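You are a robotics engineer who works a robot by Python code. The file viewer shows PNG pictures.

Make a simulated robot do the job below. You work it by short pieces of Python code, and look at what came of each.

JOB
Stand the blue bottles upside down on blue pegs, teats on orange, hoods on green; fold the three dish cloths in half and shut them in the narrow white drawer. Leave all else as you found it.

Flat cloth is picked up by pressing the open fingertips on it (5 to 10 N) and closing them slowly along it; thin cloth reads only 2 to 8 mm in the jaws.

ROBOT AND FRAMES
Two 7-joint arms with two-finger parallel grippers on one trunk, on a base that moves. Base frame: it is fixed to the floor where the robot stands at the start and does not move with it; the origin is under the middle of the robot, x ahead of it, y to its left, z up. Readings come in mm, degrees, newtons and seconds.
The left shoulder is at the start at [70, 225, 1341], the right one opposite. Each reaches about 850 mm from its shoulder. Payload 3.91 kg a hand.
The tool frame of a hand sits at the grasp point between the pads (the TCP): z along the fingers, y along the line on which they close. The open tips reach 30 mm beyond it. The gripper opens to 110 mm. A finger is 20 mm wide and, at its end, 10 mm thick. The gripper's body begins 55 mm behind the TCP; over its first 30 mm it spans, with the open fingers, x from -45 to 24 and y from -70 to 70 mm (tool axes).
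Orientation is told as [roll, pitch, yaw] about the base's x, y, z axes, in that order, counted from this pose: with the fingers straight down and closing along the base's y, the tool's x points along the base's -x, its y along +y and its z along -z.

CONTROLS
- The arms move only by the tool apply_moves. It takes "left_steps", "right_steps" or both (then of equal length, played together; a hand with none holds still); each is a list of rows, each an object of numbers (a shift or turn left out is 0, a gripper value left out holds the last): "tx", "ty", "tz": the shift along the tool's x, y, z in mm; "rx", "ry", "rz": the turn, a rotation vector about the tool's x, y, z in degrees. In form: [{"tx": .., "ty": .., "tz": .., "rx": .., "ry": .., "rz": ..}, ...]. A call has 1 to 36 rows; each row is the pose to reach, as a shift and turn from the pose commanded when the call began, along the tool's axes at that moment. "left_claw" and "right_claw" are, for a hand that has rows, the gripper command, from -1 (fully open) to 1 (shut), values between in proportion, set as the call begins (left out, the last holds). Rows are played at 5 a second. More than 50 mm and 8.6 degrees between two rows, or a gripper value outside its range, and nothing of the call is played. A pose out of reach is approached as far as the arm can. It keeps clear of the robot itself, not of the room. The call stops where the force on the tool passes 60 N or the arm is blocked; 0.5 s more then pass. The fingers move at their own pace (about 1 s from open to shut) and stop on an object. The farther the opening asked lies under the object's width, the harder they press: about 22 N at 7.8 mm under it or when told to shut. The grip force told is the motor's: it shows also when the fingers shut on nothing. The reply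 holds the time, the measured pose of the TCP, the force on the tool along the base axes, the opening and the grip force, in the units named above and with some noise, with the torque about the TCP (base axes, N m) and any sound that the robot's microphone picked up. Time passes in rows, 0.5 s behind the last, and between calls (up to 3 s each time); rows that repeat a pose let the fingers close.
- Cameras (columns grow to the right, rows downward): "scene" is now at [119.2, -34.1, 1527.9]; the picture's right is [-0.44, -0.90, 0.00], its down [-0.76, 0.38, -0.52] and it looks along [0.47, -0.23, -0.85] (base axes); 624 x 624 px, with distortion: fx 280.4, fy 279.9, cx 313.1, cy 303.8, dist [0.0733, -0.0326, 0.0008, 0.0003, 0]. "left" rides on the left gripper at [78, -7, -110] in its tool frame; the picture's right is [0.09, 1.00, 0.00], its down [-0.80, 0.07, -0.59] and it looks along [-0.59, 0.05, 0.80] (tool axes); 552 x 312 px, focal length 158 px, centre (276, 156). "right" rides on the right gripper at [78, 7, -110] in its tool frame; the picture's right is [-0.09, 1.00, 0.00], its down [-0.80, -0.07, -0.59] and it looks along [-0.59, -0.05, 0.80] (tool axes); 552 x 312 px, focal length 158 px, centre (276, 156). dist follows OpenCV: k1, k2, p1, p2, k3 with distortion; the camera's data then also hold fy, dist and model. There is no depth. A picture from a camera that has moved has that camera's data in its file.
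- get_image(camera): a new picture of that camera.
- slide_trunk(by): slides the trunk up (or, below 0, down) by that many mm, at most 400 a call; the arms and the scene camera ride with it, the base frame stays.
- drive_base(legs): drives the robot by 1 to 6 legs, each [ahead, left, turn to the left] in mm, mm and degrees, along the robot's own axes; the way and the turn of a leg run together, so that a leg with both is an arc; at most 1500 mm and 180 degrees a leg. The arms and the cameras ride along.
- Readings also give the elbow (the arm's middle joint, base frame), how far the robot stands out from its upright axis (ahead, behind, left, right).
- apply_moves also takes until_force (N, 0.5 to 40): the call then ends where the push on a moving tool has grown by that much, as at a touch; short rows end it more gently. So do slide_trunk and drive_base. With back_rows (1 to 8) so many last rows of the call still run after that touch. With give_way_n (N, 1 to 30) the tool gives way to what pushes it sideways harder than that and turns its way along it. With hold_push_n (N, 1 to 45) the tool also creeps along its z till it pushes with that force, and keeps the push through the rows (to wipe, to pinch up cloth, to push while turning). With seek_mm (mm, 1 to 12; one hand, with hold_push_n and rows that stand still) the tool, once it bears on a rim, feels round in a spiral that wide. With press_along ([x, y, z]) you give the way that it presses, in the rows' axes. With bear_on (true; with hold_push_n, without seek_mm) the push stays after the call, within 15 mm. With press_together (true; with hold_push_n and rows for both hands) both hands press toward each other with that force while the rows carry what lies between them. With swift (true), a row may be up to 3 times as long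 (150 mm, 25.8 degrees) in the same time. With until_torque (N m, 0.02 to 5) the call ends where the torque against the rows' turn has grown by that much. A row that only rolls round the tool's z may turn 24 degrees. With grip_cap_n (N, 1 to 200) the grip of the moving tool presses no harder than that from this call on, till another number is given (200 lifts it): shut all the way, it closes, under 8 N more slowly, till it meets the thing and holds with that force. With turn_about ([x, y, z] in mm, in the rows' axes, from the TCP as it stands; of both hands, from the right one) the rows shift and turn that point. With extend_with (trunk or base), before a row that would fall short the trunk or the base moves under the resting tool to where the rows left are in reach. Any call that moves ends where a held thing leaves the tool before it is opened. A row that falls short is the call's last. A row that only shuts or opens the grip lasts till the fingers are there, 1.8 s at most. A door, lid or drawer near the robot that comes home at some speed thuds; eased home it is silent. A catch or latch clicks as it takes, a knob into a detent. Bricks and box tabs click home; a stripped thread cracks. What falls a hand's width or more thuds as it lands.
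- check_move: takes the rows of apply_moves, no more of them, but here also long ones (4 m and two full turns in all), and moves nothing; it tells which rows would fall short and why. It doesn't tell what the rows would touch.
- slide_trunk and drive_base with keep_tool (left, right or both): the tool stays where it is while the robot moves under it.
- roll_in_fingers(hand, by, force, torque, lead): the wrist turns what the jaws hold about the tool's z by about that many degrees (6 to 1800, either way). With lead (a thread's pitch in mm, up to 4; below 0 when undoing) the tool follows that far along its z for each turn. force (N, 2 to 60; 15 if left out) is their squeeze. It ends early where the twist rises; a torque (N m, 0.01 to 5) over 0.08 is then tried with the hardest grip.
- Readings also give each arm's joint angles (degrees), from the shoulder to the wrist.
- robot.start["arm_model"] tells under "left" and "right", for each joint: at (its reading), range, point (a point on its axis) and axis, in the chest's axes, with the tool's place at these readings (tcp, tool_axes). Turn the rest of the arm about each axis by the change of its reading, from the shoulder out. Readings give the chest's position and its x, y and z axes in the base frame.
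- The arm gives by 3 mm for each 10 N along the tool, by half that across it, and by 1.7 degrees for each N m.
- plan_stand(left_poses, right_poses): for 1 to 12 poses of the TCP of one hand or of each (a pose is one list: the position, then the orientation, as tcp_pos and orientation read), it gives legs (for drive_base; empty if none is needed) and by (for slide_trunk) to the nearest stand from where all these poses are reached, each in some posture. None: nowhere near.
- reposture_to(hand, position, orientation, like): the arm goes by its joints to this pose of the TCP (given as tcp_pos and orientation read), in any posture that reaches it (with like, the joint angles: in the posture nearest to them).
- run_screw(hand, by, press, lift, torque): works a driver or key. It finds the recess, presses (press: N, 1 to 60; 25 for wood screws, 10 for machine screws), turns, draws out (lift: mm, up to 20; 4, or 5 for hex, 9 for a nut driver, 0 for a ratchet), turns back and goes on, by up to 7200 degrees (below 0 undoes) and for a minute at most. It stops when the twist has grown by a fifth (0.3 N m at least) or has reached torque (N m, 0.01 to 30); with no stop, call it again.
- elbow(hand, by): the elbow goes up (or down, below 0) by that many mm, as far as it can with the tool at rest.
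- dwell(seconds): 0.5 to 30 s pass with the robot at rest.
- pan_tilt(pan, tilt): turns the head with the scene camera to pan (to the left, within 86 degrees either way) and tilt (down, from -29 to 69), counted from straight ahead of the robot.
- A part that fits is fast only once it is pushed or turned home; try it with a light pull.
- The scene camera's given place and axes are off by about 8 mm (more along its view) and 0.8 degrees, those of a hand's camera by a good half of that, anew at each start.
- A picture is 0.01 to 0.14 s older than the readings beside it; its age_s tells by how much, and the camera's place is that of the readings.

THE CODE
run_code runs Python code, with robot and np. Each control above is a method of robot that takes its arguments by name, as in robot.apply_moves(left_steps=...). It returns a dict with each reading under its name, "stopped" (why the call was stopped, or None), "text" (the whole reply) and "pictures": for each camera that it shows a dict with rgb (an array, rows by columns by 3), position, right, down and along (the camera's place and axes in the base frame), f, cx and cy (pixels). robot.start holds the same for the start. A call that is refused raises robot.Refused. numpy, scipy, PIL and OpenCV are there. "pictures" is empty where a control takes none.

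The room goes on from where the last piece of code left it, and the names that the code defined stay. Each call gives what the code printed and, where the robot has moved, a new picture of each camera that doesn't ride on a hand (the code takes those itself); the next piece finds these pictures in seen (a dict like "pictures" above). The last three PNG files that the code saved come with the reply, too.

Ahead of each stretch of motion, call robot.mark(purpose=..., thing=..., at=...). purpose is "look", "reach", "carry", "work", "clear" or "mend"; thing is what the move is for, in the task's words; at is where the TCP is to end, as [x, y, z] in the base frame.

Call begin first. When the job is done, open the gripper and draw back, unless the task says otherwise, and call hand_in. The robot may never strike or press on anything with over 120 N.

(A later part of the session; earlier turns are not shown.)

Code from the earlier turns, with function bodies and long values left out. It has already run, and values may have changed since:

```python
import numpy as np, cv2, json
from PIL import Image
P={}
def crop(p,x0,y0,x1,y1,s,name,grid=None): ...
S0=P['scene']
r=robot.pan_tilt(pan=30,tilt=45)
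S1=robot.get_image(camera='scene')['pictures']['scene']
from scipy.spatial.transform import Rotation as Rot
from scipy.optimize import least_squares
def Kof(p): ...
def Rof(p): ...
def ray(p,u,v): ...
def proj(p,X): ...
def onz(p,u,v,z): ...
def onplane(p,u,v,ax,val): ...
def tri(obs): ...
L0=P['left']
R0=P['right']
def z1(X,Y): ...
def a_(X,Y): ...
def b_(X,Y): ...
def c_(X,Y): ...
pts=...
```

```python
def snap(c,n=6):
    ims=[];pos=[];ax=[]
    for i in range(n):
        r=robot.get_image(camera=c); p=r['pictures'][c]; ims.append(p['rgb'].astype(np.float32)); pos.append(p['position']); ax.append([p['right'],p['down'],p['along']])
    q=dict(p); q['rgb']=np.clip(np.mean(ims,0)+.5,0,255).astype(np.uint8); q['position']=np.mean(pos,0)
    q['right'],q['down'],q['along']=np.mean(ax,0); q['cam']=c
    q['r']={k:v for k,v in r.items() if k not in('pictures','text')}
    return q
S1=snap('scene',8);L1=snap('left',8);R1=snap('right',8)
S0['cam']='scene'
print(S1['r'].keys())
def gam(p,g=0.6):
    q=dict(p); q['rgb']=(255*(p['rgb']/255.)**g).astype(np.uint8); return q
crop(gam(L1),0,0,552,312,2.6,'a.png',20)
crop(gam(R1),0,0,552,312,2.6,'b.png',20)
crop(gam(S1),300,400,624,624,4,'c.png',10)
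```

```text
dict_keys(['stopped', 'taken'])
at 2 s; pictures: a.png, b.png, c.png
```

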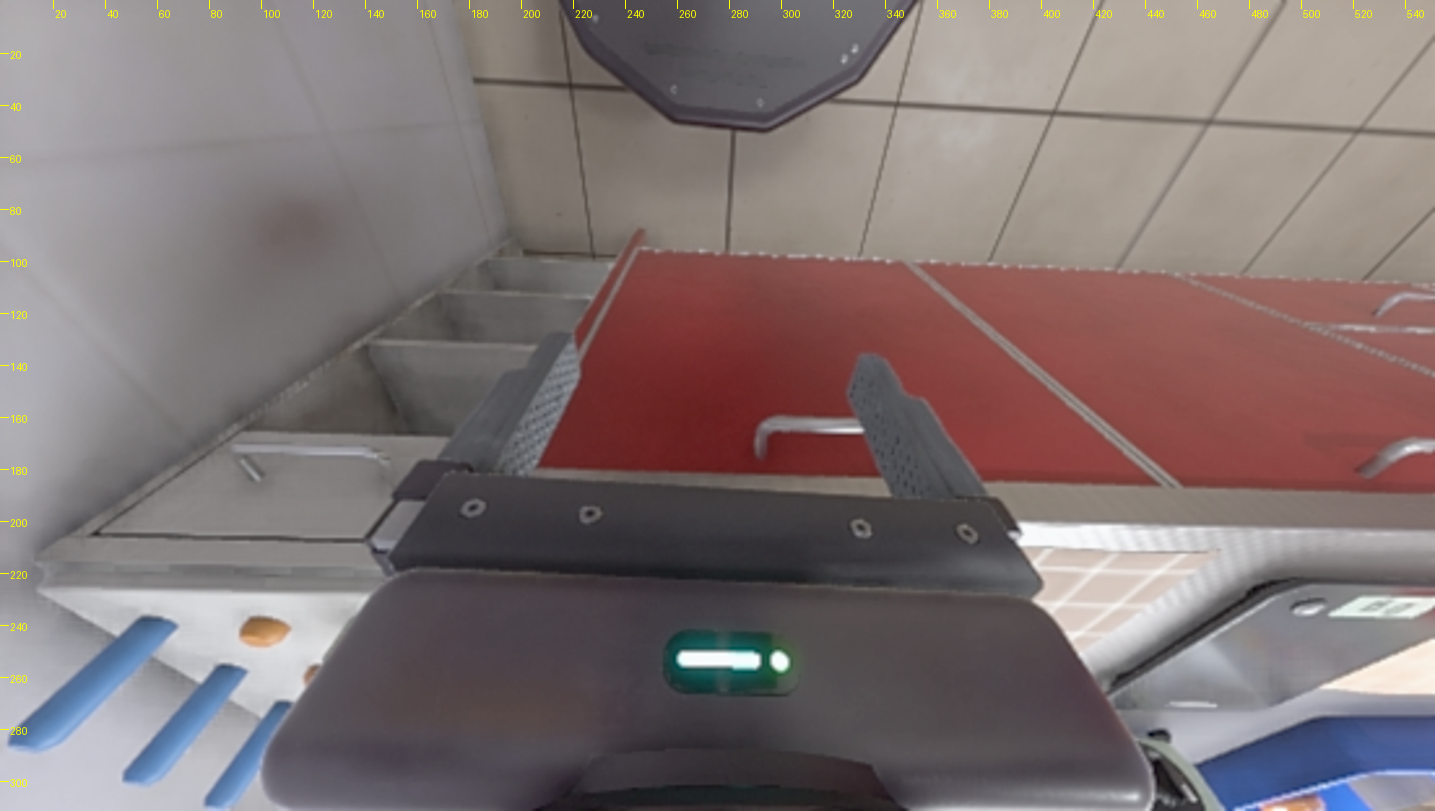

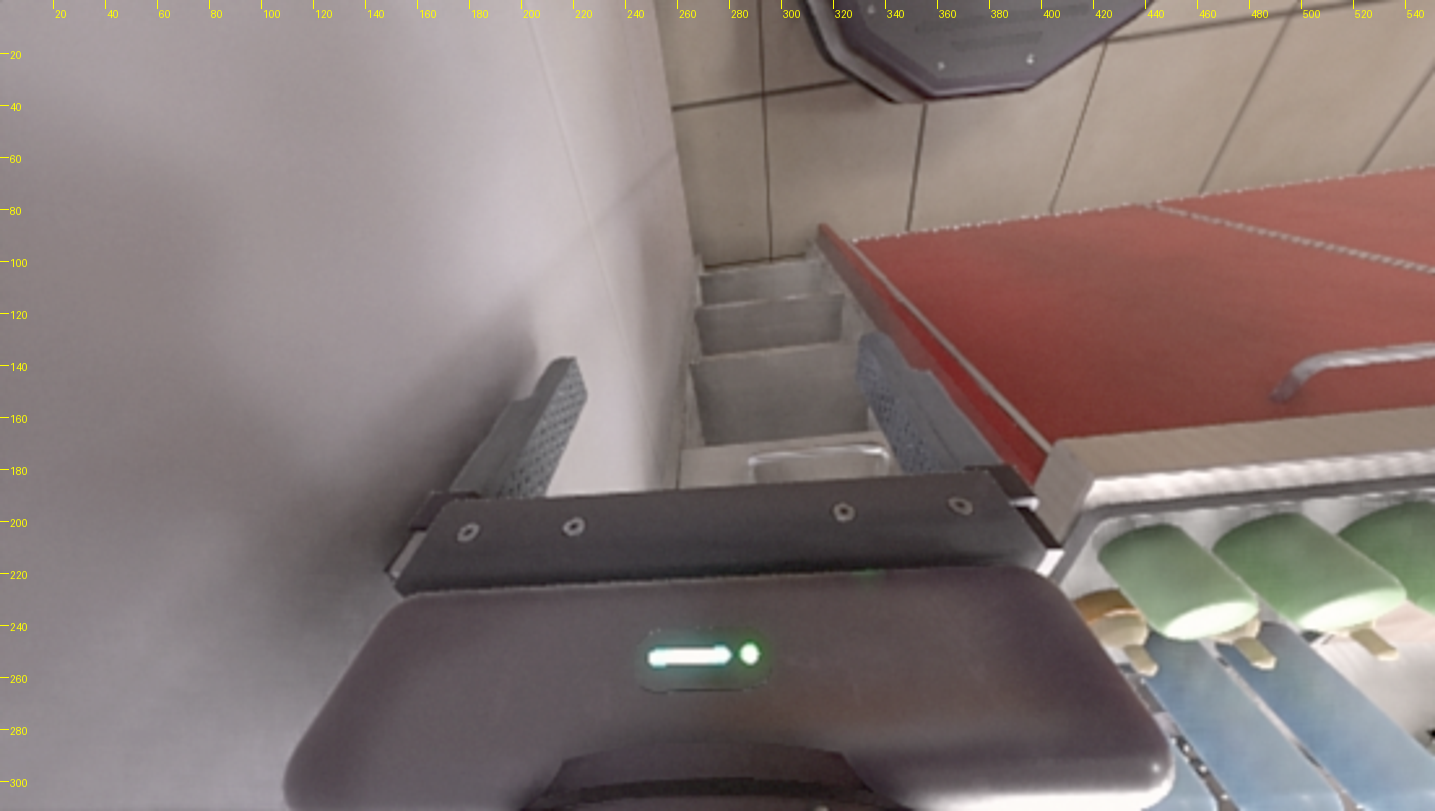

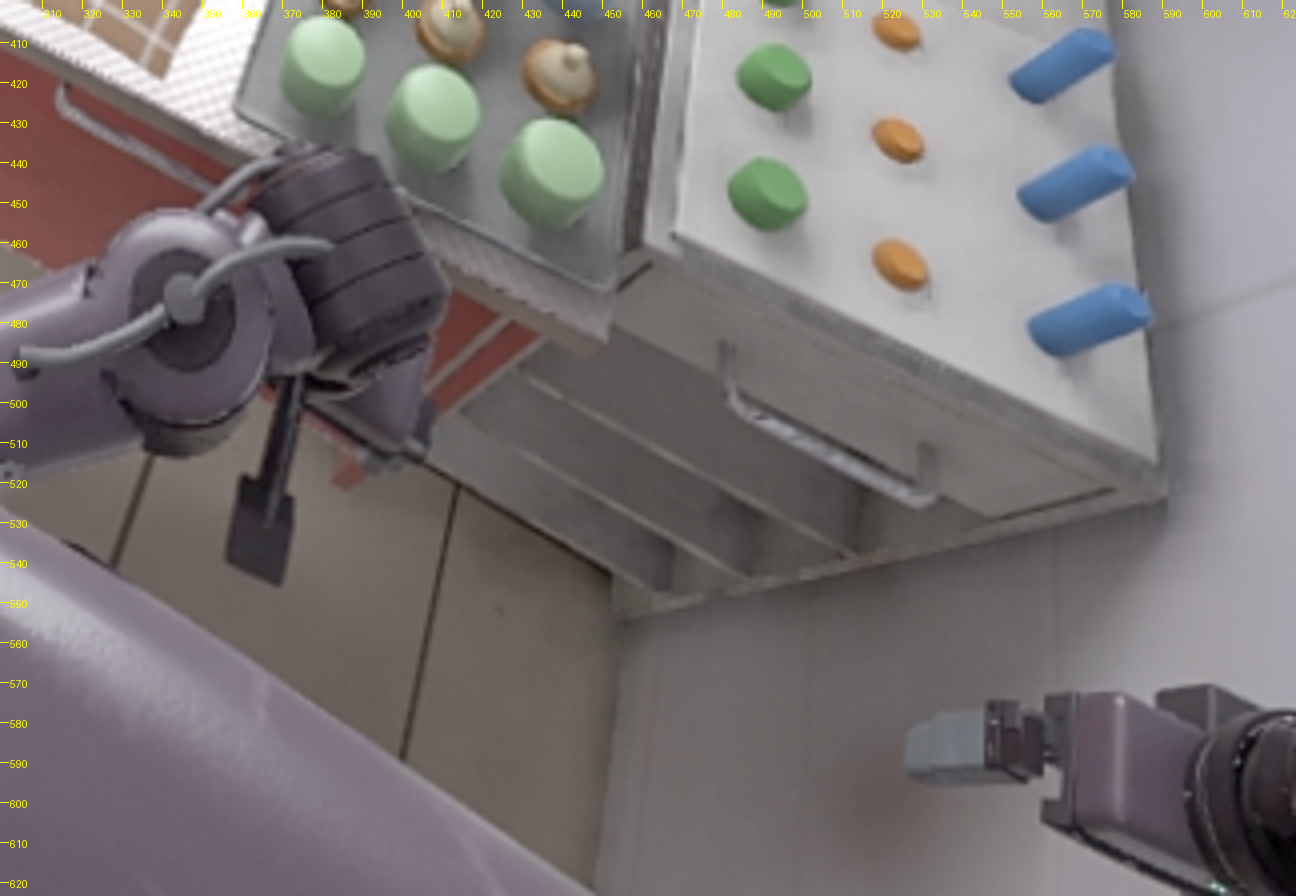

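```python
CAL={'scene':np.zeros(6),'left':np.zeros(6),'right':np.zeros(6)}
def cor(p,cal=None):
    c=(cal or CAL)[p['cam']]; R=Rof(p); q=dict(p)
    q['position']=p['position']+R@c[:3]; R2=R@Rot.from_rotvec(np.radians(c[3:])).as_matrix()
    q['right'],q['down'],q['along']=R2.T; return q
L0['cam']='left';R0['cam']='right'
def la(X,Y): return (L1,X/2.6-.5,Y/2.6-.5)
def ra(X,Y): return (R1,X/2.6-.5,Y/2.6-.5)
def sc(X,Y): return (S1,300+X/4-.5,400+Y/4-.5)
def s1(X,Y): return (S1,X/2-.5,Y/2-.5)
def s0(X,Y): return (S0,X/2-.5,Y/2-.5)
S1o=a_(0,0)[0]; S1o['cam']='scene'
PT={k:list(v) for k,v in pts.items()}
PT['fl1']=[la(570,85),ra(763,95)]
PT['fl2']=[la(897,104),ra(1105,41)]
PT['fl3']=[la(1053,113),ra(1289,13)]
PT['flw']=[la(473,80),ra(672,108)]
PT['fl4']=[la(594,256),ra(771,259),sc(459,487),z1(712,1017)]
PT['redfoot']=[la(641,230),ra(824,225),sc(343,488),z1(640,1117)]
PT['door handle foot']=[la(762,455),ra(1279,397)]
PT['br fr']=[s0(404,755),s1(682,838)]
PT['br fl']=[s0(219,839),s1(548,766),la(1220,550)]
PT['br bl']=[s0(198,686),s1(619,664)]
PT['br br']=[s0(363,625),s1(739,716)]
PT['scale btn']=[s0(141,843),s1(517,723),la(1308,607)]
PT['cab back corner']=[z1(612,95),a_(1097,123)]
PT['sill corner']=[s0(361,341),s1(934,529)]
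PT['gr1']=[z1(662,596),a_(722,630)]
PT['gr2']=[z1(603,505),a_(729,486)]
PT['gr3']=[z1(549,420),a_(736,357)]
PT['or2']=[z1(705,481),a_(876,574)]
PT['or3']=[z1(649,400),a_(873,437)]
PT['botR']=[z1(390,466),a_(546,272)]
PT['botM']=[z1(267,516),a_(400,216)]
PT['botL']=[z1(139,569),a_(261,165)]
PT['hoodL']=[z1(280,848),a_(157,464)]
ZC={'fl1':0,'fl2':0,'fl3':0,'flw':0,'fl4':0}
for v in PT.values():
    for p,_,_ in v:
        if 'cam' not in p: p['cam']='scene' if p['f']>200 else None
SIG={'scene':np.array([6,6,10,.6,.6,.6]),'left':np.array([3.5,3.5,5,.4,.4,.4]),'right':np.array([3.5,3.5,5,.4,.4,.4])}
def RT(o): # tool rotation from orientation
    return Rot.from_euler('xyz',o,degrees=True).as_matrix()@np.diag([-1.,1,-1])
# points fixed in tool: screws
TL=(np.array([307.0,-2.2,842.1]),RT([.1,.1,0])); TR=(np.array([318.2,-372.7,850.0]),RT([.1,.2,.2]))
scr=[(TL,[la(473,508),la(590,514),la(861,528),la(967,533)]),(TR,[ra(468,532),ra(573,526),ra(843,512),ra(960,506)])]
def BA(PT,ZC,extra=None,nx=0,x0e=[],verbose=True):
    names=list(PT); X0=np.array([tri([(cor(p),u,v) for p,u,v in PT[k]])[0] for k in names])
    def unpack(x): return {'scene':x[:6],'left':x[6:12],'right':x[12:18]},x[18:18+nx],x[18+nx:].reshape(-1,3)
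    def f(x):
        cal,e,X=unpack(x); res=[cal[c]/SIG[c] for c in cal]; cache={}
        for k,Xk in zip(names,X):
            for p,u,v in PT[k]:
                if id(p) not in cache: cache[id(p)]=cor(p,cal)
                res.append((proj(cache[id(p)],Xk)-[u,v])/0.6)
            if k in ZC: res.append([(Xk[2]-ZC[k])/1.0])
        if extra: res+=extra(cal,e,dict(zip(names,X)))
        return np.concatenate(res)
    x0=np.concatenate([CAL['scene'],CAL['left'],CAL['right'],x0e,X0.ravel()])
    s=least_squares(f,x0,loss='soft_l1',x_scale='jac',max_nfev=40)
    cal,e,X=unpack(s.x); D=dict(zip(names,X))
    if verbose:
        for c in cal: print(c,np.array2string(cal[c],precision=2))
        print('extra',e)
        for k in names: print(k,D[k],[list(np.round(proj(cor(p,cal),D[k])-[u,v],1).tolist()) for p,u,v in PT[k]])
    return cal,e,D
def ex(cal,e,D):
    res=[]
    for (t,Rm),obs in scr:
        for (p,u,v),y in zip(obs,[-e[2],-e[3],e[3],e[2]]):
            res.append((proj(cor(p,cal),t+Rm@np.array([e[0],y,e[1]]))-[u,v])/0.5)
    res.append([(e[0]-22)/3,(e[1]+60)/10])
    for a,b in [('blue1 top','blue1 base'),('blue2 top','blue2 base')]: res.append((D[a][:2]-D[b][:2])/1.5)
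    for g in [['blue1 top','blue2 top','blue3 top'],['teatR','teatM','teatL'],['hoodR','hoodM','hoodL'],['gr1','gr2','gr3'],['or1','or2','or3'],['botR','botM','botL'],['br fr','br fl','br bl','br br','counter corner'],['handle R','handle L']]:
        res.append([(D[k][2]-D[g[0]][2])/1.5 for k in g[1:]])
    return res
cal,e,D=BA(PT,ZC,ex,4,[22,-60,45,25])
```

```text
scene [ 4.99  5.18 -7.61 -0.51  0.75 -0.38]
left [ 0.01 -3.97 -3.5  -0.35  0.1   0.09]
right [ 0.18 -3.37 -4.73  0.07  0.4  -0.15]
extra [ 21.2 -62.   46.   25.2]
blue1 top [ 549.7 -371.   877.6] [[0.2, 0.3], [-0.0, -0.2], [-0.2, -0.2]]
blue1 base [ 548.6 -371.5  813.3] [[0.2, -0.5], [-0.2, 0.1], [0.2, 0.1]]
blue2 top [ 627.1 -367.5  877.4] [[-0.1, 0.5], [0.2, -0.4], [-0.2, -0.2]]
blue2 base [ 626.8 -368.1  812.7] [[0.1, -0.1], [-0.1, 0.3], [0.3, 0.4]]
blue3 top [ 703.1 -362.9  877.5] [[-0.1, 0.8], [0.3, -0.3], [-0.0, -0.0]]
or1 [ 544.5 -295.2  817.6] [[0.0, 0.3], [0.0, -0.5], [-0.2, -0.2]]
teatR [ 557.6 -106.2  846.1] [[-0.3, 0.0], [0.7, 0.0], [0.2, -0.1]]
teatM [551.8 -36.9 846.2] [[-0.5, 0.3], [0.7, -0.0], [0.0, -0.1]]
teatL [547.6  33.5 846.7] [[-0.6, 0.3], [0.4, 0.1], [-0.1, -0.0]]
hoodR [ 487.3 -110.7  848.4] [[-0.2, 0.3], [1.1, -0.2], [0.1, -0.2]]
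hoodM [482.3 -40.9 848.7] [[-0.2, 0.3], [0.6, -0.2], [0.0, -0.2]]
rack fr corner [ 511.2 -420.8  810. ] [[0.2, 0.2], [-0.0, -0.4], [-0.1, -0.1]]
handle R [ 467.9 -356.7  720.4] [[0.7, -0.3], [-1.3, 1.4], [0.3, 0.1], [-0.3, 0.6]]
handle L [ 466.  -252.   719.9] [[-0.4, 0.1], [-0.8, -0.3], [-2.2, 0.4], [-0.2, -0.5]]
handleR foot [ 498.1 -356.   720.4] [[-0.6, 0.0], [0.2, 0.1], [0.0, -0.0]]
counter corner [ 427.1 -162.1  795.5] [[1.4, -0.2], [-0.7, 0.1], [0.0, 0.2]]
drawer top right [ 501.9 -419.9  775.5] [[0.0, 0.1], [0.1, 0.1]]
drawer bot right [ 504.6 -420.1  660.8] [[0.0, 0.0], [0.0, 0.0]]
fl1 [ 224.5 -278.     0. ] [[0.0, 0.2], [-0.1, -0.2]]
fl2 [197.6 325.8  -0. ] [[-0.2, -0.1], [0.2, 0.1]]
fl3 [184.9 624.5  -0.1] [[-0.3, -0.1], [0.2, 0.1]]
flw [ 231.6 -450.9    0. ] [[0.2, -0.1], [-0.2, 0.1]]
fl4 [ 528.2 -261.5   -0. ] [[0.2, -0.1], [0.4, 0.1], [0.3, -0.0], [0.2, 0.1]]
redfoot [ 460.  -150.6   15.1] [[0.4, 0.1], [0.1, -0.0], [-0.0, -0.1], [1.5, -0.0]]
door handle foot [448.6  46.5 707.7] [[0.0, -0.9], [0.0, 0.7]]
br fr [431.7 117.4 796. ] [[0.1, -0.9], [-0.8, 0.3]]
br fl [427.3 334.2 796.4] [[0.2, 0.0], [-1.4, -0.1], [-0.2, 0.1]]
br bl [646.3 337.5 796. ] [[0.2, 0.1], [-0.0, -0.3]]
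br br [648.7 120.9 795.9] [[-0.1, -0.5], [-0.3, 0.4]]
scale btn [456.2 403.3 815. ] [[-0.3, -0.7], [0.4, 0.3], [0.2, -0.4]]
cab back corner [ 977.9 -387.4  835.6] [[0.0, -0.7], [-0.2, 0.4]]
sill corner [1001.7  -35.8  990.2] [[0.0, -0.5], [-0.2, 0.4]]
gr1 [ 544.6 -224.2  834.2] [[-0.1, -0.3], [-0.1, 0.2]]
gr2 [ 621.4 -220.6  834.3] [[0.1, 0.0], [-0.0, -0.1]]
gr3 [ 699.9 -217.2  834.2] [[0.0, 0.0], [-0.0, -0.0]]
or2 [ 622.3 -292.3  817.7] [[0.2, 0.1], [0.0, -0.1]]
or3 [ 700.6 -288.5  817.7] [[0.1, 0.2], [0.1, -0.1]]
botR [ 626.3 -101.3  928.5] [[-0.1, 0.2], [0.2, -0.1]]
botM [622.1 -32.2 928.5] [[0.1, 0.0], [-0.1, -0.1]]
botL [616.8  37.1 928.4] [[-0.1, 0.2], [0.2, -0.1]]
hoodL [477.5  28.2 848.3] [[-0.5, 0.2], [0.5, 0.1]]
at 2 s; pictures: none, as the robot has not moved
```

```python
CAL={k:v.copy() for k,v in cal.items()}
D0=D
TH=np.radians(2.5); U=np.array([np.cos(TH),np.sin(TH),0]); V=np.array([-np.sin(TH),np.cos(TH),0]); Z=np.array([0,0,1.])
def uvz(X): X=np.array(X); return np.array([X@U,X@V,X[2]])
def W(u,v,z): return u*U+v*V+z*Z
for k in D: print(k,uvz(D[k]))
from PIL import ImageDraw
def overlay(p,x0,y0,x1,y1,s,name,curves,grid=10,col=(255,0,0)):
    crop(p,x0,y0,x1,y1,s,name,grid); im=Image.open(name); d=ImageDraw.Draw(im); q=cor(p)
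    for c in curves:
        uv=np.atleast_2d(proj(q,c)); xy=[((a-x0+.5)*s,(b-y0+.5)*s) for a,b in uv]
        if len(xy)==1: d.ellipse([xy[0][0]-2,xy[0][1]-2,xy[0][0]+2,xy[0][1]+2],fill=col)
        else: d.line(xy,fill=col,width=1)
    im.save(name)
def circ(c,r,n=(0,0,1)):
    n=np.array(n,float); n/=np.linalg.norm(n); a=np.cross(n,[1,0,0] if abs(n[0])<.9 else [0,1,0]); a/=np.linalg.norm(a); b=np.cross(n,a)
    t=np.linspace(0,2*np.pi,41); return np.array(c)+r*(np.outer(np.cos(t),a)+np.outer(np.sin(t),b))
cv=[]
for k in ['botR','botM','botL']:
    x,y,z=D[k]; cv+=[circ([x,y,z],17),circ([x,y,z-25],24),circ([x,y,799],24)]
for k in ['hoodR','hoodM','hoodL']:
    x,y,z=D[k]; cv+=[circ([x,y,z],22),circ([x,y,799],22)]
for k in ['teatR','teatM','teatL']:
    x,y,z=D[k]; cv+=[circ([x,y,812],20),circ([x,y,799],20)]
for k in ['gr1','gr2','gr3']:
    x,y,z=D[k]; cv+=[circ([x,y,z],14),circ([x,y,811],14)]
for k in ['or1','or2','or3']:
    x,y,z=D[k]; cv+=[circ([x,y,811],10)]
for k in ['blue1 top','blue2 top','blue3 top']:
    x,y,z=D[k]; cv+=[circ([x,y,811],9),circ([x,y,875],9)]
overlay(S0,180,210,360,360,7,'a.png',cv)
overlay(S1,350,330,600,500,5.5,'b.png',cv)
```

```text
blue1 top [ 532.9 -394.6  877.6]
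blue1 base [ 531.9 -395.1  813.3]
blue2 top [ 610.5 -394.5  877.4]
blue2 base [ 610.1 -395.1  812.7]
blue3 top [ 686.6 -393.2  877.5]
or1 [ 531.1 -318.7  817.6]
teatR [ 552.4 -130.4  846.1]
teatM [549.6 -61.  846.2]
teatL [548.5   9.6 846.7]
hoodR [ 482.  -131.8  848.4]
hoodM [480.  -61.9 848.7]
rack fr corner [ 492.3 -442.7  810. ]
handle R [ 451.9 -376.8  720.4]
handle L [ 454.5 -272.1  719.9]
handleR foot [ 482.1 -377.4  720.4]
counter corner [ 419.7 -180.6  795.5]
drawer top right [ 483.1 -441.4  775.5]
drawer bot right [ 485.8 -441.7  660.8]
fl1 [ 212.2 -287.5    0. ]
fl2 [211.6 316.9  -0. ]
fl3 [211.9 615.9  -0.1]
flw [ 211.7 -460.5    0. ]
fl4 [ 516.3 -284.3   -0. ]
redfoot [ 453.  -170.5   15.1]
door handle foot [450.2  26.9 707.7]
br fr [436.4  98.5 796. ]
br fl [441.4 315.3 796.4]
br bl [660.4 309.  796. ]
br br [653.4  92.5 795.9]
scale btn [473.4 383.1 815. ]
cab back corner [ 960.1 -429.7  835.6]
sill corner [999.2 -79.5 990.2]
gr1 [ 534.3 -247.8  834.2]
gr2 [ 611.2 -247.5  834.3]
gr3 [ 689.8 -247.5  834.2]
or2 [ 609.  -319.1  817.7]
or3 [ 687.3 -318.8  817.7]
botR [ 621.3 -128.5  928.5]
botM [620.1 -59.3 928.5]
botL [617.8  10.1 928.4]
hoodL [478.3   7.4 848.3]
at 2 s; pictures: a.png, b.png
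```

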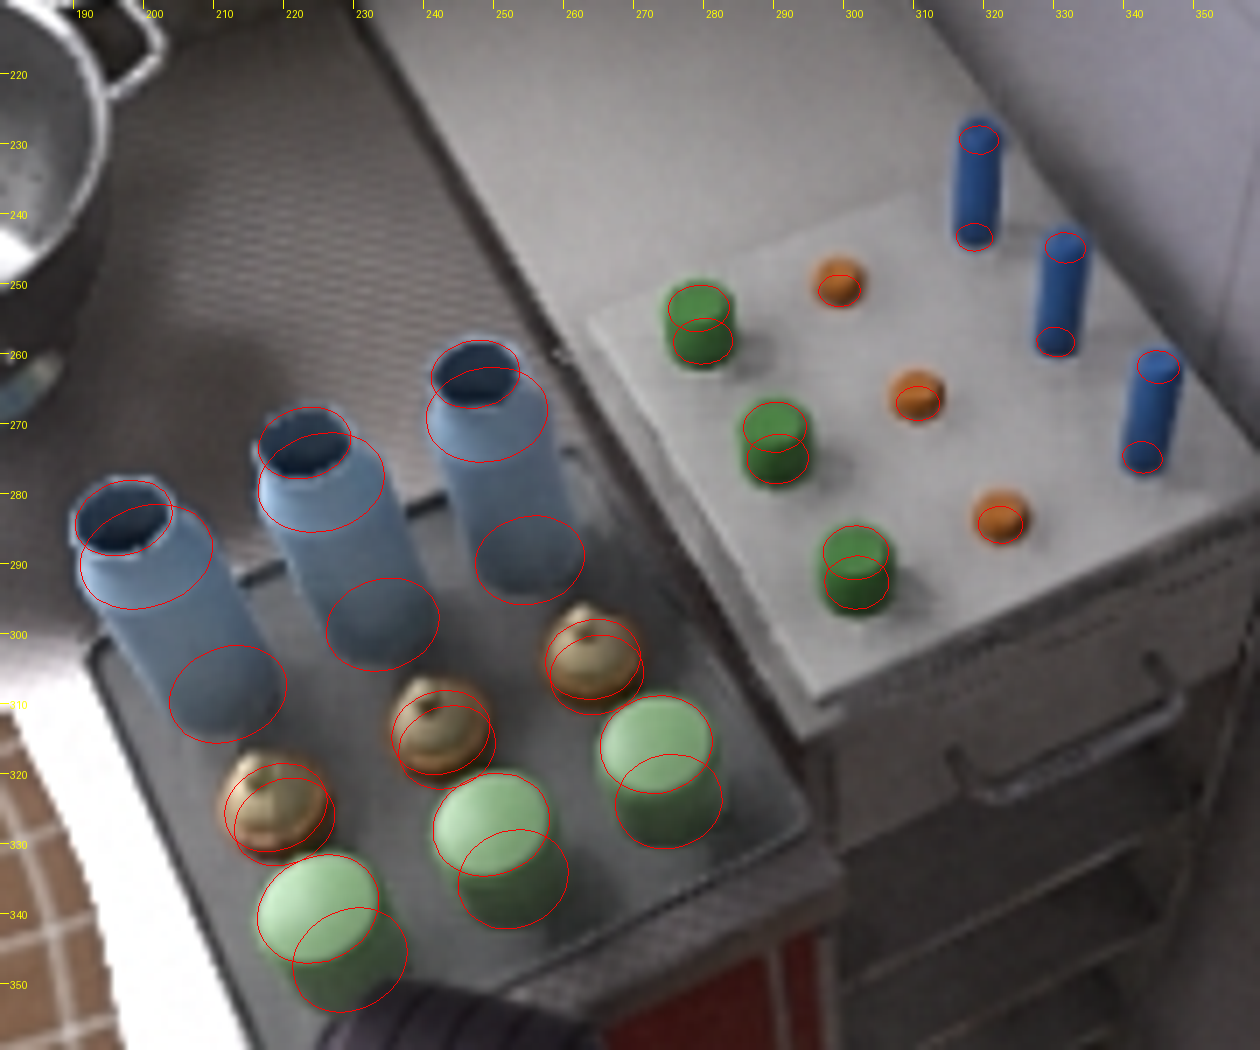

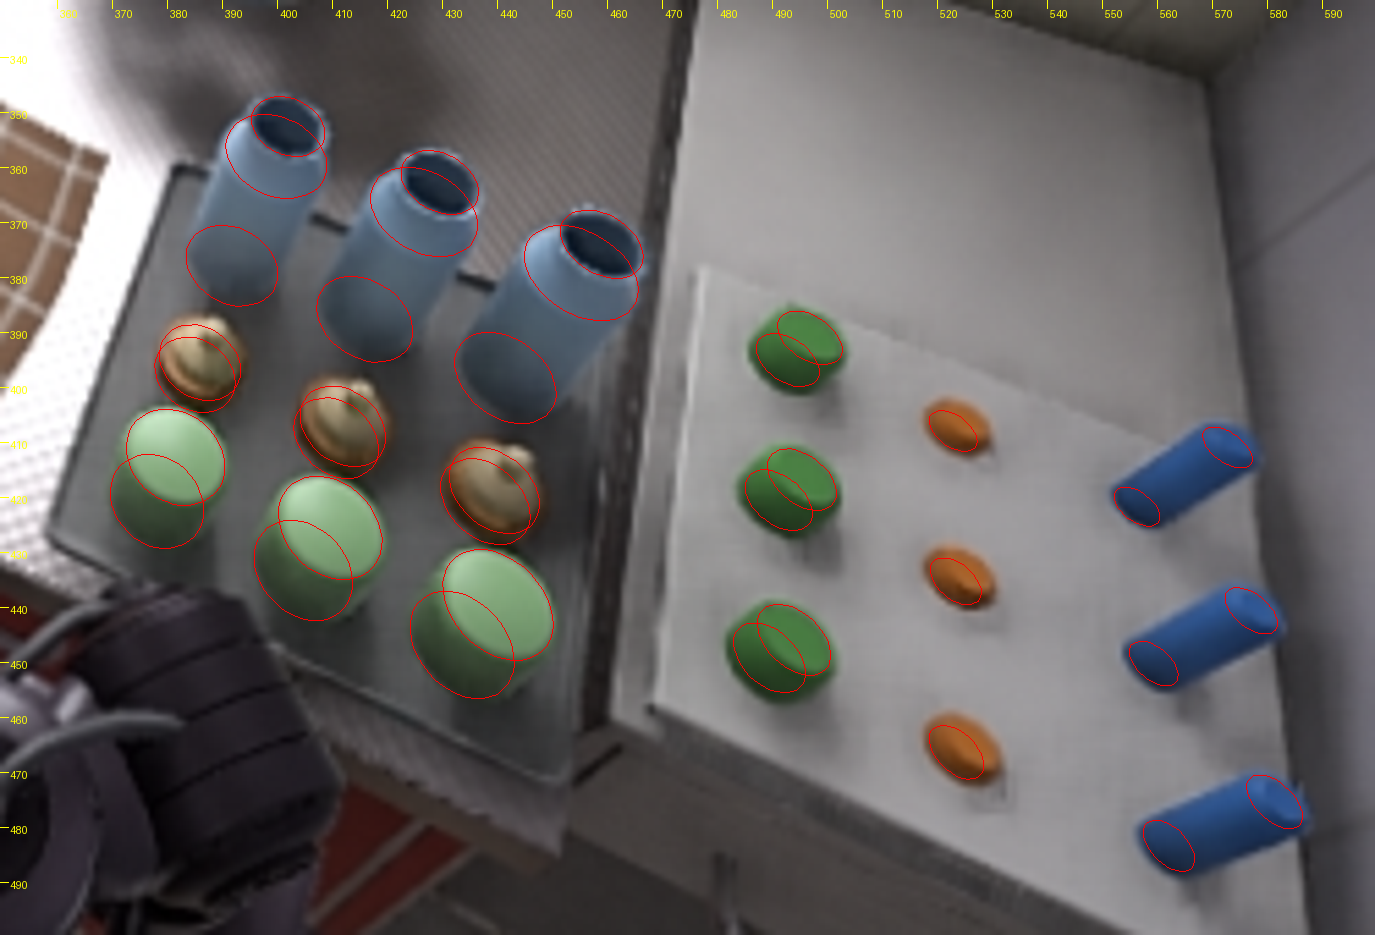

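```python
AM=robot.start['arm_model']
ST={'r':robot.start}
def rod(a,t):
    K=np.array([[0,-a[2],a[1]],[a[2],0,-a[0]],[-a[1],a[0],0]]); return np.eye(3)+np.sin(t)*K+(1-np.cos(t))*K@K
AMn={h:dict(at=np.array(AM[h]['at']),pt=np.array(AM[h]['point']),ax=np.array(AM[h]['axis'])/np.linalg.norm(AM[h]['axis'],axis=1)[:,None],tcp=np.array(AM[h]['tcp']),R=np.array(AM[h]['tool_axes']).T,rng=np.array(AM[h]['range'])) for h in AM}
def fk(h,q,chest=(np.array([2.5,-1.1,1340.5]),np.eye(3))):
    m=AMn[h]; R=chest[1].copy(); t=chest[0].astype(float).copy(); P=[];A=[]
    for i in range(7):
        P.append(R@m['pt'][i]+t); A.append(R@m['ax'][i])
        Ri=rod(m['ax'][i],np.radians(q[i]-m['at'][i])); t=t+R@(m['pt'][i]-Ri@m['pt'][i]); R=R@Ri
    return R@m['tcp']+t,R@m['R'],np.array(P),np.array(A)
def ik(h,p,Rt,q0,chest,it=60,mid=0.0):
    q=np.array(q0,float); rng=AMn[h]['rng']; c=rng.mean(1); w=(rng[:,1]-rng[:,0])/2
    for i in range(it):
        t,R,Pp,A=fk(h,q,chest); e=np.concatenate([p-t,200*Rot.from_matrix(Rt@R.T).as_rotvec()])
        if np.abs(e).max()<.1 and (mid==0 or i>20): break
        J=np.vstack([np.cross(A,t-Pp).T,200*A.T])
        n=np.linalg.norm(e); e=e*min(1,60/max(n,1e-9))
        Jp=J.T@np.linalg.inv(J@J.T+25*np.eye(6))
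        x=(q-c)/w; g=-mid*x**5
        dq=Jp@e+(np.eye(7)-Jp@J)@g
        q=np.clip(q+np.degrees(dq),rng[:,0]+2,rng[:,1]-2)
    t,R,Pp,A=fk(h,q,chest)
    return q,np.linalg.norm(p-t),np.degrees(np.linalg.norm(Rot.from_matrix(Rt@R.T).as_rotvec())),Pp
def TO(az,tilt,roll=0):
    # tool pointing down, leaned by tilt toward room azimuth az; camera on the underside for roll 0
    return rod(Z,np.radians(az)+TH)@rod(np.array([0,1.,0]),-np.radians(tilt))@np.diag([-1.,1,-1])@rod(Z,np.radians(roll))
def ori(R): return Rot.from_matrix(R@np.diag([-1.,1,-1])).as_euler('xyz',degrees=True)
def interp(p0,R0,p1,R1,n):
    rv=Rot.from_matrix(R1@R0.T).as_rotvec()
    return [(p0+(p1-p0)*s,Rot.from_rotvec(rv*s).as_matrix()@R0) for s in np.arange(1,n+1)/n]
def sim(h,way,q0,chest,mid=0.15,show=True):
    q=np.array(q0,float); p,R,_,_=fk(h,q,chest); out=[]
    for name,p1,R1 in way:
        worst=0;ev=1e9; q00=q.copy(); path=0
        for pp,RR in interp(p,R,p1,R1,12):
            qn,e,er,Pp=ik(h,pp,RR,q,chest,mid=mid); path+=np.abs(qn-q).max(); q=qn; worst=max(worst,e+3*er); ev=min(ev,(Pp[3:6]@V).min())
        p,R=p1,R1
        if show: print(f'{name:12s}',np.round(q),'err %.1f'%worst,'path %.0f'%path,'elbow',np.round(uvz(Pp[3])),'min v %.0f'%ev)
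    return q
qL=robot.start['left_joint angles'];qR=robot.start['right_joint angles']
for cx_,cy_,cz_ in [(100,40,1340),(100,40,1260)]:
  ch=(np.array([cx_,cy_,cz_],float),np.eye(3))
  print(ch[0])
  for aL,aR,tl,tr in [(-90,-90,45,45),(-90,-70,40,45),(-90,-90,0,0)]:
    print('--',aL,aR,tl,tr)
    Hc=W(600,-20,1060)
    RLh=TO(-(90-tl),90,90); RLh2=TO(-(90-tl),90,-90)
    RLh=RLh if RLh[:,0]@V<0 and tl>0 or (tl==0 and RLh[:,0]@U<0) else RLh2
    RRh=TO(90-tr,90,90); RRh2=TO(90-tr,90,-90)
    RRh=RRh if RRh[:,0]@V>0 and tr>0 or (tr==0 and RRh[:,0]@U<0) else RRh2
    sim('left',[('abv',W(618,10,1000),TO(aL,tl)),('pickL',W(618,10,895),TO(aL,tl)),('pickR',W(621,-128,895),TO(aL,tl)),('up',W(621,-128,980),TO(aL,tl)),('hand',Hc+35*V,RLh)],qL,ch)
    sim('right',[('hand',Hc-40*V,RRh),('abv3',W(687,-394,1000),TO(aR,tr)),('put3',W(687,-394,915),TO(aR,tr)),('put1',W(533,-394,915),TO(aR,tr))],qR,ch)
```

```text
[ 100.   40. 1340.]
-- -90 -90 45 45
abv          [  21.  -21.    6.   86.   51. -108. -133.] err 118.9 path 174 elbow [ 293.  148. 1085.] min v 31
pickL        [  18.  -21.   29.   82.    4.  -95. -109.] err 239.3 path 48 elbow [ 281.  155. 1077.] min v 148
pickR        [ 50.   3. -67.  48. -50.  -1.  25.] err 248.9 path 170 elbow [ 415.  244. 1155.] min v 6
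up           [ 62.  11. -79.  66. -49.   3.  46.] err 0.0 path 21 elbow [ 447.  283. 1206.] min v 6
hand         [ -7.  20. -26. 110. -13.  -1. 105.] err 0.0 path 71 elbow [ 169.  351. 1054.] min v 31
hand         [  25.  -21.   42.  125.   77. -113.  -75.] err 424.6 path 122 elbow [ 295. -102. 1088.] min v -375
abv3         [  41.   30.  -42.   67.   14. -101.   90.] err 412.1 path 251 elbow [ 337. -339. 1149.] min v -371
put3         [ 40.  19. -44.  46.  42. -86.  68.] err 0.0 path 30 elbow [ 353. -284. 1130.] min v -337
put1         [  15.   45.  -45.   93.   33. -101.   90.] err 0.0 path 46 elbow [ 221. -397. 1130.] min v -397
-- -90 -70 40 45
abv          [  20.  -21.    1.   86.   51. -106. -129.] err 86.7 path 169 elbow [ 290.  146. 1084.] min v 30
pickL        [ 17. -21.  27.  80. -15. -92. -89.] err 196.1 path 66 elbow [ 274.  155. 1074.] min v 131
pickR        [ 54.   2. -71.  48. -51.  -3.  29.] err 88.2 path 153 elbow [ 424.  237. 1168.] min v -6
up           [ 66.   9. -82.  65. -52.   2.  49.] err 0.0 path 20 elbow [ 455.  272. 1221.] min v -6
hand         [ -4.  21. -24. 108. -20.   1. 108.] err 0.0 path 74 elbow [ 181.  359. 1057.] min v 20
hand         [  25.  -21.   42.  125.   77. -113.  -75.] err 424.6 path 122 elbow [ 295. -102. 1088.] min v -375
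abv3         [ 31.  36. -35.  81.   8. -90.  81.] err 381.6 path 226 elbow [ 294. -364. 1135.] min v -374
put3         [ 29.  27. -39.  66.  33. -77.  63.] err 0.0 path 25 elbow [ 300. -323. 1110.] min v -362
put1         [  5.  49. -41. 100.  42. -86.  70.] err 0.0 path 35 elbow [ 184. -409. 1135.] min v -409
-- -90 -90 0 0
abv          [  27.  -10.  -29.   81.   13. -110.  -69.] err 0.0 path 110 elbow [ 324.  188. 1086.] min v 10
pickL        [ 22. -11. -27.  70.  10. -95. -68.] err 0.0 path 18 elbow [ 305.  186. 1077.] min v 10
pickR        [ 46. -21. -30.  29. -33. -79. -18.] err 59.3 path 63 elbow [ 386.  133. 1163.] min v -103
up           [ 51. -21. -19.  35. -61. -91.   6.] err 81.2 path 29 elbow [ 402.  135. 1181.] min v -97
hand         [ 46. -11.  91.  16. -82. -88. 111.] err 329.4 path 159 elbow [ 391.  213. 1132.] min v -64
hand         [  36.  -21.   51.   86.   39. -113.  -55.] err 324.6 path 102 elbow [ 342. -106. 1118.] min v -373
abv3         [  41.   14.    5.   60.   29. -104.   46.] err 278.8 path 103 elbow [ 361. -272. 1133.] min v -394
put3         [ 43.   9.  11.  45.  38. -88.  35.] err 0.0 path 17 elbow [ 372. -251. 1136.] min v -394
put1         [   8.    8.   17.   92.   26. -103.   44.] err 0.0 path 47 elbow [ 217. -243. 1050.] min v -394
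[ 100.   40. 1260.]
-- -90 -90 45 45
abv          [  24.  -21.   -2.   93.   51. -113. -122.] err 78.7 path 163 elbow [ 305.  145. 1012.] min v 31
pickL        [  20.  -21.   11.   85.   46. -104. -133.] err 151.5 path 21 elbow [ 289.  149. 1003.] min v 121
pickR        [ 16. -21.   9.  82.   4. -92. -89.] err 295.6 path 45 elbow [273. 149. 996.] min v 149
up           [  23.  -21.   -5.   83.   44. -101. -112.] err 294.7 path 47 elbow [ 303.  144. 1012.] min v 89
hand         [  18.  -21.   14.  129.   82. -102.  -75.] err 403.7 path 62 elbow [279. 151. 998.] min v 109
hand         [  23.  -21.   28.  127.   82. -113.  -65.] err 328.5 path 122 elbow [ 289.  -98. 1006.] min v -347
abv3         [  45.   34.  -41.   75.   15. -110.   84.] err 264.6 path 178 elbow [ 344. -355. 1090.] min v -357
put3         [  41.   30.  -45.   66.   24. -100.   82.] err 0.0 path 12 elbow [ 340. -336. 1069.] min v -354
put1         [  11.   48.  -32.  105.   17. -110.   95.] err 0.0 path 40 elbow [ 208. -410. 1060.] min v -410
-- -90 -70 40 45
abv          [  24.  -21.   -6.   93.   47. -113. -116.] err 49.5 path 156 elbow [ 305.  143. 1013.] min v 30
pickL        [  19.  -21.    6.   85.   45. -103. -128.] err 120.7 path 21 elbow [ 285.  148. 1001.] min v 102
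pickR        [ 19. -21.   9.  76. -28. -89. -58.] err 243.1 path 75 elbow [ 284.  149. 1001.] min v 116
up           [ 77.  12. -85.  74. -53.   6.  62.] err 26.3 path 138 elbow [ 471.  287. 1196.] min v -6
hand         [ -1.  22. -21. 118. -23. -10. 116.] err 0.0 path 81 elbow [196. 361. 978.] min v 20
hand         [  23.  -21.   28.  127.   82. -113.  -65.] err 328.5 path 122 elbow [ 289.  -98. 1006.] min v -347
abv3         [ 36.  38. -38.  87.  28. -99.  59.] err 259.0 path 148 elbow [ 309. -374. 1075.] min v -374
put3         [ 31.  34. -39.  78.  29. -89.  63.] err 0.0 path 11 elbow [ 299. -355. 1051.] min v -372
put1         [  3.  54. -31. 113.  30. -96.  74.] err 0.0 path 35 elbow [ 175. -429. 1077.] min v -429
-- -90 -90 0 0
abv          [  33.  -11.  -29.   86.   13. -113.  -69.] err 53.2 path 109 elbow [ 351.  183. 1025.] min v 10
pickL        [  26.  -10.  -31.   79.   19. -107.  -74.] err 45.8 path 12 elbow [ 321.  191. 1004.] min v 10
pickR        [ 38. -21. -28.  52.  -8. -97. -42.] err 73.7 path 39 elbow [ 358.  134. 1053.] min v -90
up           [  43.  -21.  -34.   59.   20. -109.  -64.] err 81.5 path 29 elbow [ 374.  132. 1069.] min v -89
hand         [  28.  -21.   27.  104.   57. -113.  -50.] err 389.8 path 69 elbow [ 323.  153. 1018.] min v -54
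hand         [  37.  -21.   43.   98.   42. -113.  -46.] err 374.7 path 107 elbow [ 347. -105. 1042.] min v -374
abv3         [  44.   14.   11.   68.    6. -113.   64.] err 319.8 path 111 elbow [ 370. -277. 1064.] min v -394
put3         [  39.   12.   12.   62.    9. -103.   62.] err 0.0 path 11 elbow [ 355. -268. 1046.] min v -394
put1         [  11.    8.   22.  101.    8. -113.   57.] err 10.8 path 39 elbow [ 232. -246.  974.] min v -394
at 2 s; pictures: none, as the robot has not moved
```

```python
rs=np.random.RandomState(0)
def sols(h,p,Rt,ch,n=40):
    rng=AMn[h]['rng']; out=[]
    for i in range(n):
        q0=rng[:,0]+(rng[:,1]-rng[:,0])*(0.15+0.7*rs.rand(7)); q0[0]=rs.uniform(-20,70); q0[1]=rs.uniform(-10,60)
        q,e,er,Pp=ik(h,p,Rt,q0,ch,it=70)
        if e<.5 and er<.3:
            m=np.minimum(q-rng[:,0],rng[:,1]-q).min(); out.append((m,q,Pp))
    return out
def show(name,h,p,Rt,ch,n=30,k=5):
    s=sols(h,p,Rt,ch,n); s=[x for x in s if x[2][3][2]<ch[0][2]-30]
    print(name,len(s)); s.sort(key=lambda x:x[2][3]@V)
    if not s: return
    idx=sorted(set(list(np.linspace(0,len(s)-1,k).astype(int))+[int(np.argmax([x[0] for x in s]))]))
    for i in idx: print('    m%3.0f'%s[i][0],np.round(s[i][1]),'elb',np.round(uvz(s[i][2][3])))
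import time; t0=time.time()
ch=(np.array([100,40,1300.]),np.eye(3))
for az,t in [(-90,45),(-75,45),(-60,45)]:
    show(f'L pickL {az} {t}','left',W(618,10,895),TO(az,t),ch)
    show(f'L pickR {az} {t}','left',W(621,-128,895),TO(az,t),ch)
for az,t in [(-60,45),(-45,45),(-45,60)]:
    show(f'R put1 {az} {t}','right',W(533,-394,915),TO(az,t),ch)
    show(f'R put3 {az} {t}','right',W(687,-394,915),TO(az,t),ch)
show('R hand','right',W(600,-60,1060),TO(45,90,90),ch); print(TO(45,90,90)[:,0],TO(45,90,-90)[:,0])
show('R hand-','right',W(600,-60,1060),TO(45,90,-90),ch)
show('L hand','left',W(600,15,1060),TO(-45,90,90),ch);print(TO(-45,90,90)[:,0])
show('L hand-','left',W(600,15,1060),TO(-45,90,-90),ch)
print(time.time()-t0)
```

```text
L pickL -90 45 17
    m  2 [ 29.   5. -13.  65. -82. -35.   6.] elb [ 343.  274. 1048.]
    m 11 [ 35.  16. -33.  69. -73. -17.  15.] elb [ 362.  324. 1070.]
    m 17 [ 39.  21. -45.  71. -67.  -9.  21.] elb [ 375.  346. 1090.]
    m 27 [ 49.  28. -64.  74. -57.   3.  30.] elb [ 396.  372. 1126.]
    m 48 [ 69.  31. -99.  79. -34.  17.  49.] elb [ 433.  387. 1202.]
L pickR -90 45 15
    m  2 [ 28. -21.   2.  54. -60. -61. -22.] elb [ 324.  145. 1063.]
    m 20 [ 40.  -3. -37.  53. -63. -26.  11.] elb [ 384.  224. 1083.]
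    m 27 [ 49.   4. -58.  55. -57.  -9.  25.] elb [ 413.  253. 1111.]
    m 30 [  77.    7. -115.   65.  -20.   18.   69.] elb [ 470.  265. 1224.]
    m 32 [ 68.   9. -97.  62. -34.  13.  54.] elb [ 456.  273. 1185.]
L pickL -75 45 21
    m  3 [ 16. -20.  19.  77. -76. -68. -12.] elb [ 272.  156. 1033.]
    m 12 [ 18.   4. -10.  79. -72. -41.  12.] elb [ 294.  269. 1022.]
    m 22 [ 27.  20. -33.  82. -62. -24.  26.] elb [ 326.  342. 1052.]
    m 28 [ 32.  25. -43.  83. -56. -17.  32.] elb [ 342.  365. 1071.]
    m 45 [ 51.  35. -75.  86. -39.  -4.  49.] elb [ 389.  404. 1143.]
L pickR -75 45 22
    m  2 [ 17. -21.  -6.  69. -44. -59. -20.] elb [ 274.  145. 1039.]
    m 16 [ 25.  -7. -25.  67. -52. -43.   7.] elb [ 320.  208. 1039.]
    m 32 [ 44.   9. -61.  69. -45. -19.  39.] elb [ 395.  279. 1092.]
    m 34 [ 50.  11. -71.  70. -41. -14.  46.] elb [ 412.  289. 1113.]
    m 36 [ 57.  13. -83.  71. -35.  -8.  55.] elb [ 431.  295. 1140.]
L pickL -60 45 22
    m  2 [  4. -21.   9.  90. -51. -64. -18.] elb [ 214.  152. 1021.]
    m  4 [  4. -19.   8.  90. -52. -63. -15.] elb [ 216.  160. 1019.]
    m 33 [ 16.  16. -27.  90. -51. -36.  28.] elb [ 280.  328. 1025.]
    m 25 [  81.   32. -122.   95.   -8.  -10.   86.] elb [ 444.  390. 1250.]
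    m 51 [ 50.  37. -79.  93. -29. -17.  61.] elb [ 381.  415. 1141.]
    m 51 [ 52.  37. -82.  93. -28. -16.  63.] elb [ 387.  416. 1150.]
L pickR -60 45 17
    m  2 [  8. -21. -15.  78. -21. -56. -23.] elb [ 233.  144. 1028.]
    m 13 [ 15. -10. -25.  77. -31. -50.   0.] elb [ 268.  194. 1020.]
    m 27 [ 27.   4. -45.  76. -35. -39.  28.] elb [ 330.  256. 1040.]
    m 30 [ 33.   7. -53.  76. -35. -35.  37.] elb [ 351.  272. 1054.]
    m 37 [ 55.  14. -85.  77. -28. -22.  67.] elb [ 426.  301. 1134.]
R put1 -60 45 28
    m  2 [  57.   64.  -84.  105.  -77.  -64. -170.] elb [ 276. -456. 1220.]
    m 32 [ -7.  54. -21. 112.   1. -82.  93.] elb [ 145. -428. 1116.]
    m 34 [ -4.  49. -30. 109.  46. -81.  53.] elb [ 154. -410. 1095.]
    m  3 [  2. -20.  17. 108.  59. -39. -31.] elb [ 191.  -96. 1017.]
    m  2 [  2. -21.  18. 108.  58. -38. -32.] elb [ 194.  -91. 1019.]
R put3 -60 45 21
    m 29 [ 47.  45. -57.  74. -52. -69. 143.] elb [ 324. -397. 1156.]
    m 37 [ 24.  34. -33.  79.  19. -78.  64.] elb [ 272. -354. 1075.]
    m 40 [ 23.  28. -31.  77.  37. -75.  45.] elb [ 276. -331. 1061.]
    m 16 [ 27.  -7.  10.  71.  62. -39. -16.] elb [ 313. -162. 1044.]
    m  3 [ 33. -20.  31.  73.  56. -25. -31.] elb [ 335. -106. 1072.]
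    m  2 [ 34. -21.  33.  73.  55. -23. -32.] elb [ 337. -102. 1075.]
R put1 -45 45 28
    m 30 [ 39.  77. -72. 114. -35. -63. 142.] elb [ 206. -481. 1237.]
    m 29 [-18.  55. -11. 115.  -1. -68.  84.] elb [ 113. -433. 1128.]
    m 31 [-15.   8.   4. 113.  41. -57.   1.] elb [ 102. -231. 1008.]
    m 31 [-15.   8.   4. 113.  41. -57.   1.] elb [ 102. -230. 1008.]
    m 15 [-10.  -8.  12. 113.  41. -52. -16.] elb [ 127. -154. 1004.]
    m  2 [ -4. -21.  22. 114.  38. -47. -30.] elb [ 161.  -91. 1017.]
R put3 -45 45 28
    m 51 [ 31.  50. -44.  84. -28. -64. 107.] elb [ 269. -415. 1133.]
    m 49 [ 14.  29. -18.  85.  18. -66.  44.] elb [ 236. -335. 1048.]
    m 32 [ 15.   9.  -3.  83.  41. -57.   3.] elb [ 252. -241. 1019.]
    m  9 [ 23. -14.  22.  82.  45. -40. -30.] elb [ 292. -133. 1037.]
    m  2 [ 28. -21.  33.  82.  43. -34. -40.] elb [ 311. -100. 1057.]
R put1 -45 60 28
    m 33 [ 42.  71. -99. 111.  48. -72.  82.] elb [ 223. -471. 1211.]
    m 24 [  5.  62. -57. 110.  60. -64.  55.] elb [ 172. -450. 1149.]
    m 28 [-17.  36. -20. 110.  56. -49.  26.] elb [  97. -359. 1059.]
    m 33 [-20.  19.  -7. 111.  48. -41.  13.] elb [  77. -282. 1026.]
    m  7 [-15. -16.  16. 113.  29. -29. -12.] elb [ 105. -112. 1016.]
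    m  2 [-13. -21.  20. 113.  25. -27. -16.] elb [ 117.  -88. 1021.]
R put3 -45 60 26
    m 49 [ 41.  54. -72.  86.   9. -66.  97.] elb [ 279. -428. 1159.]
    m 51 [ 27.  48. -56.  85.  26. -64.  72.] elb [ 258. -407. 1116.]
    m 40 [ 12.  24. -23.  82.  44. -48.  26.] elb [ 229. -310. 1033.]
    m 17 [ 12.  -6.  10.  83.  39. -29. -10.] elb [ 242. -166. 1012.]
    m  2 [ 18. -21.  29.  84.  30. -20. -27.] elb [ 269.  -97. 1037.]
R hand 13
    m 20 [  64.   61. -111.  114.   37.    1.  152.] elb [ 292. -449. 1223.]
    m 29 [ -3.  41. -23. 115. -13.   6. 125.] elb [ 159. -381. 1068.]
    m 29 [ -7.  31. -14. 115. -25.   4. 119.] elb [ 142. -340. 1040.]
    m 31 [ -9.  11.   1. 113. -46.  -2. 108.] elb [ 132. -248. 1006.]
    m  2 [ -1. -21.  27. 109. -78. -19.  94.] elb [ 176.  -93. 1017.]
[-0.7  0.7 -0. ] [ 0.7 -0.7 -0. ]
R hand- 26
    m 29 [ 39.  62. -80. 115.  24.   4. -35.] elb [ 250. -451. 1179.]
    m 29 [ 17.  57. -53. 115.  10.   6. -42.] elb [ 211. -437. 1135.]
    m 29 [  1.  46. -30. 115.  -6.   6. -51.] elb [ 172. -401. 1086.]
    m 31 [ -9.  13.  -0. 113. -44.  -1. -71.] elb [ 132. -259. 1009.]
    m  2 [ -1. -21.  27. 109. -78. -19. -86.] elb [ 176.  -93. 1017.]
L hand 25
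    m  2 [-13. -21.   5. 112. -53. -19. -96.] elb [ 132.  155. 1022.]
    m 29 [ -9.  11. -17. 115. -23.  -9. -77.] elb [ 155.  313. 1005.]
    m 29 [  7.  37. -44. 115.   5.  -6. -59.] elb [ 233.  424. 1055.]
    m 29 [ 19.  44. -59. 115.  16.  -7. -52.] elb [ 272.  450. 1087.]
    m 30 [  57.   48. -105.  114.   40.  -13.  -37.] elb [ 365.  460. 1177.]
    m 30 [ 46.  49. -92. 114.  34. -11. -41.] elb [ 341.  464. 1152.]
[ 0.7  0.7 -0. ]
L hand- 20
    m  2 [-13. -21.   5. 112. -53. -19.  84.] elb [ 132.  155. 1022.]
    m  2 [-13. -21.   5. 112. -53. -19.  84.] elb [ 132.  155. 1022.]
    m 18 [-12.  -5.  -6. 114. -39. -13.  93.] elb [ 133.  234. 1004.]
    m 29 [ -2.  27. -31. 115.  -8.  -6. 113.] elb [ 194.  383. 1027.]
    m 29 [ 27.  47. -70. 115.  22.  -8. 132.] elb [ 295.  459. 1108.]
8.110112428665161
at 2 s; pictures: none, as the robot has not moved
```

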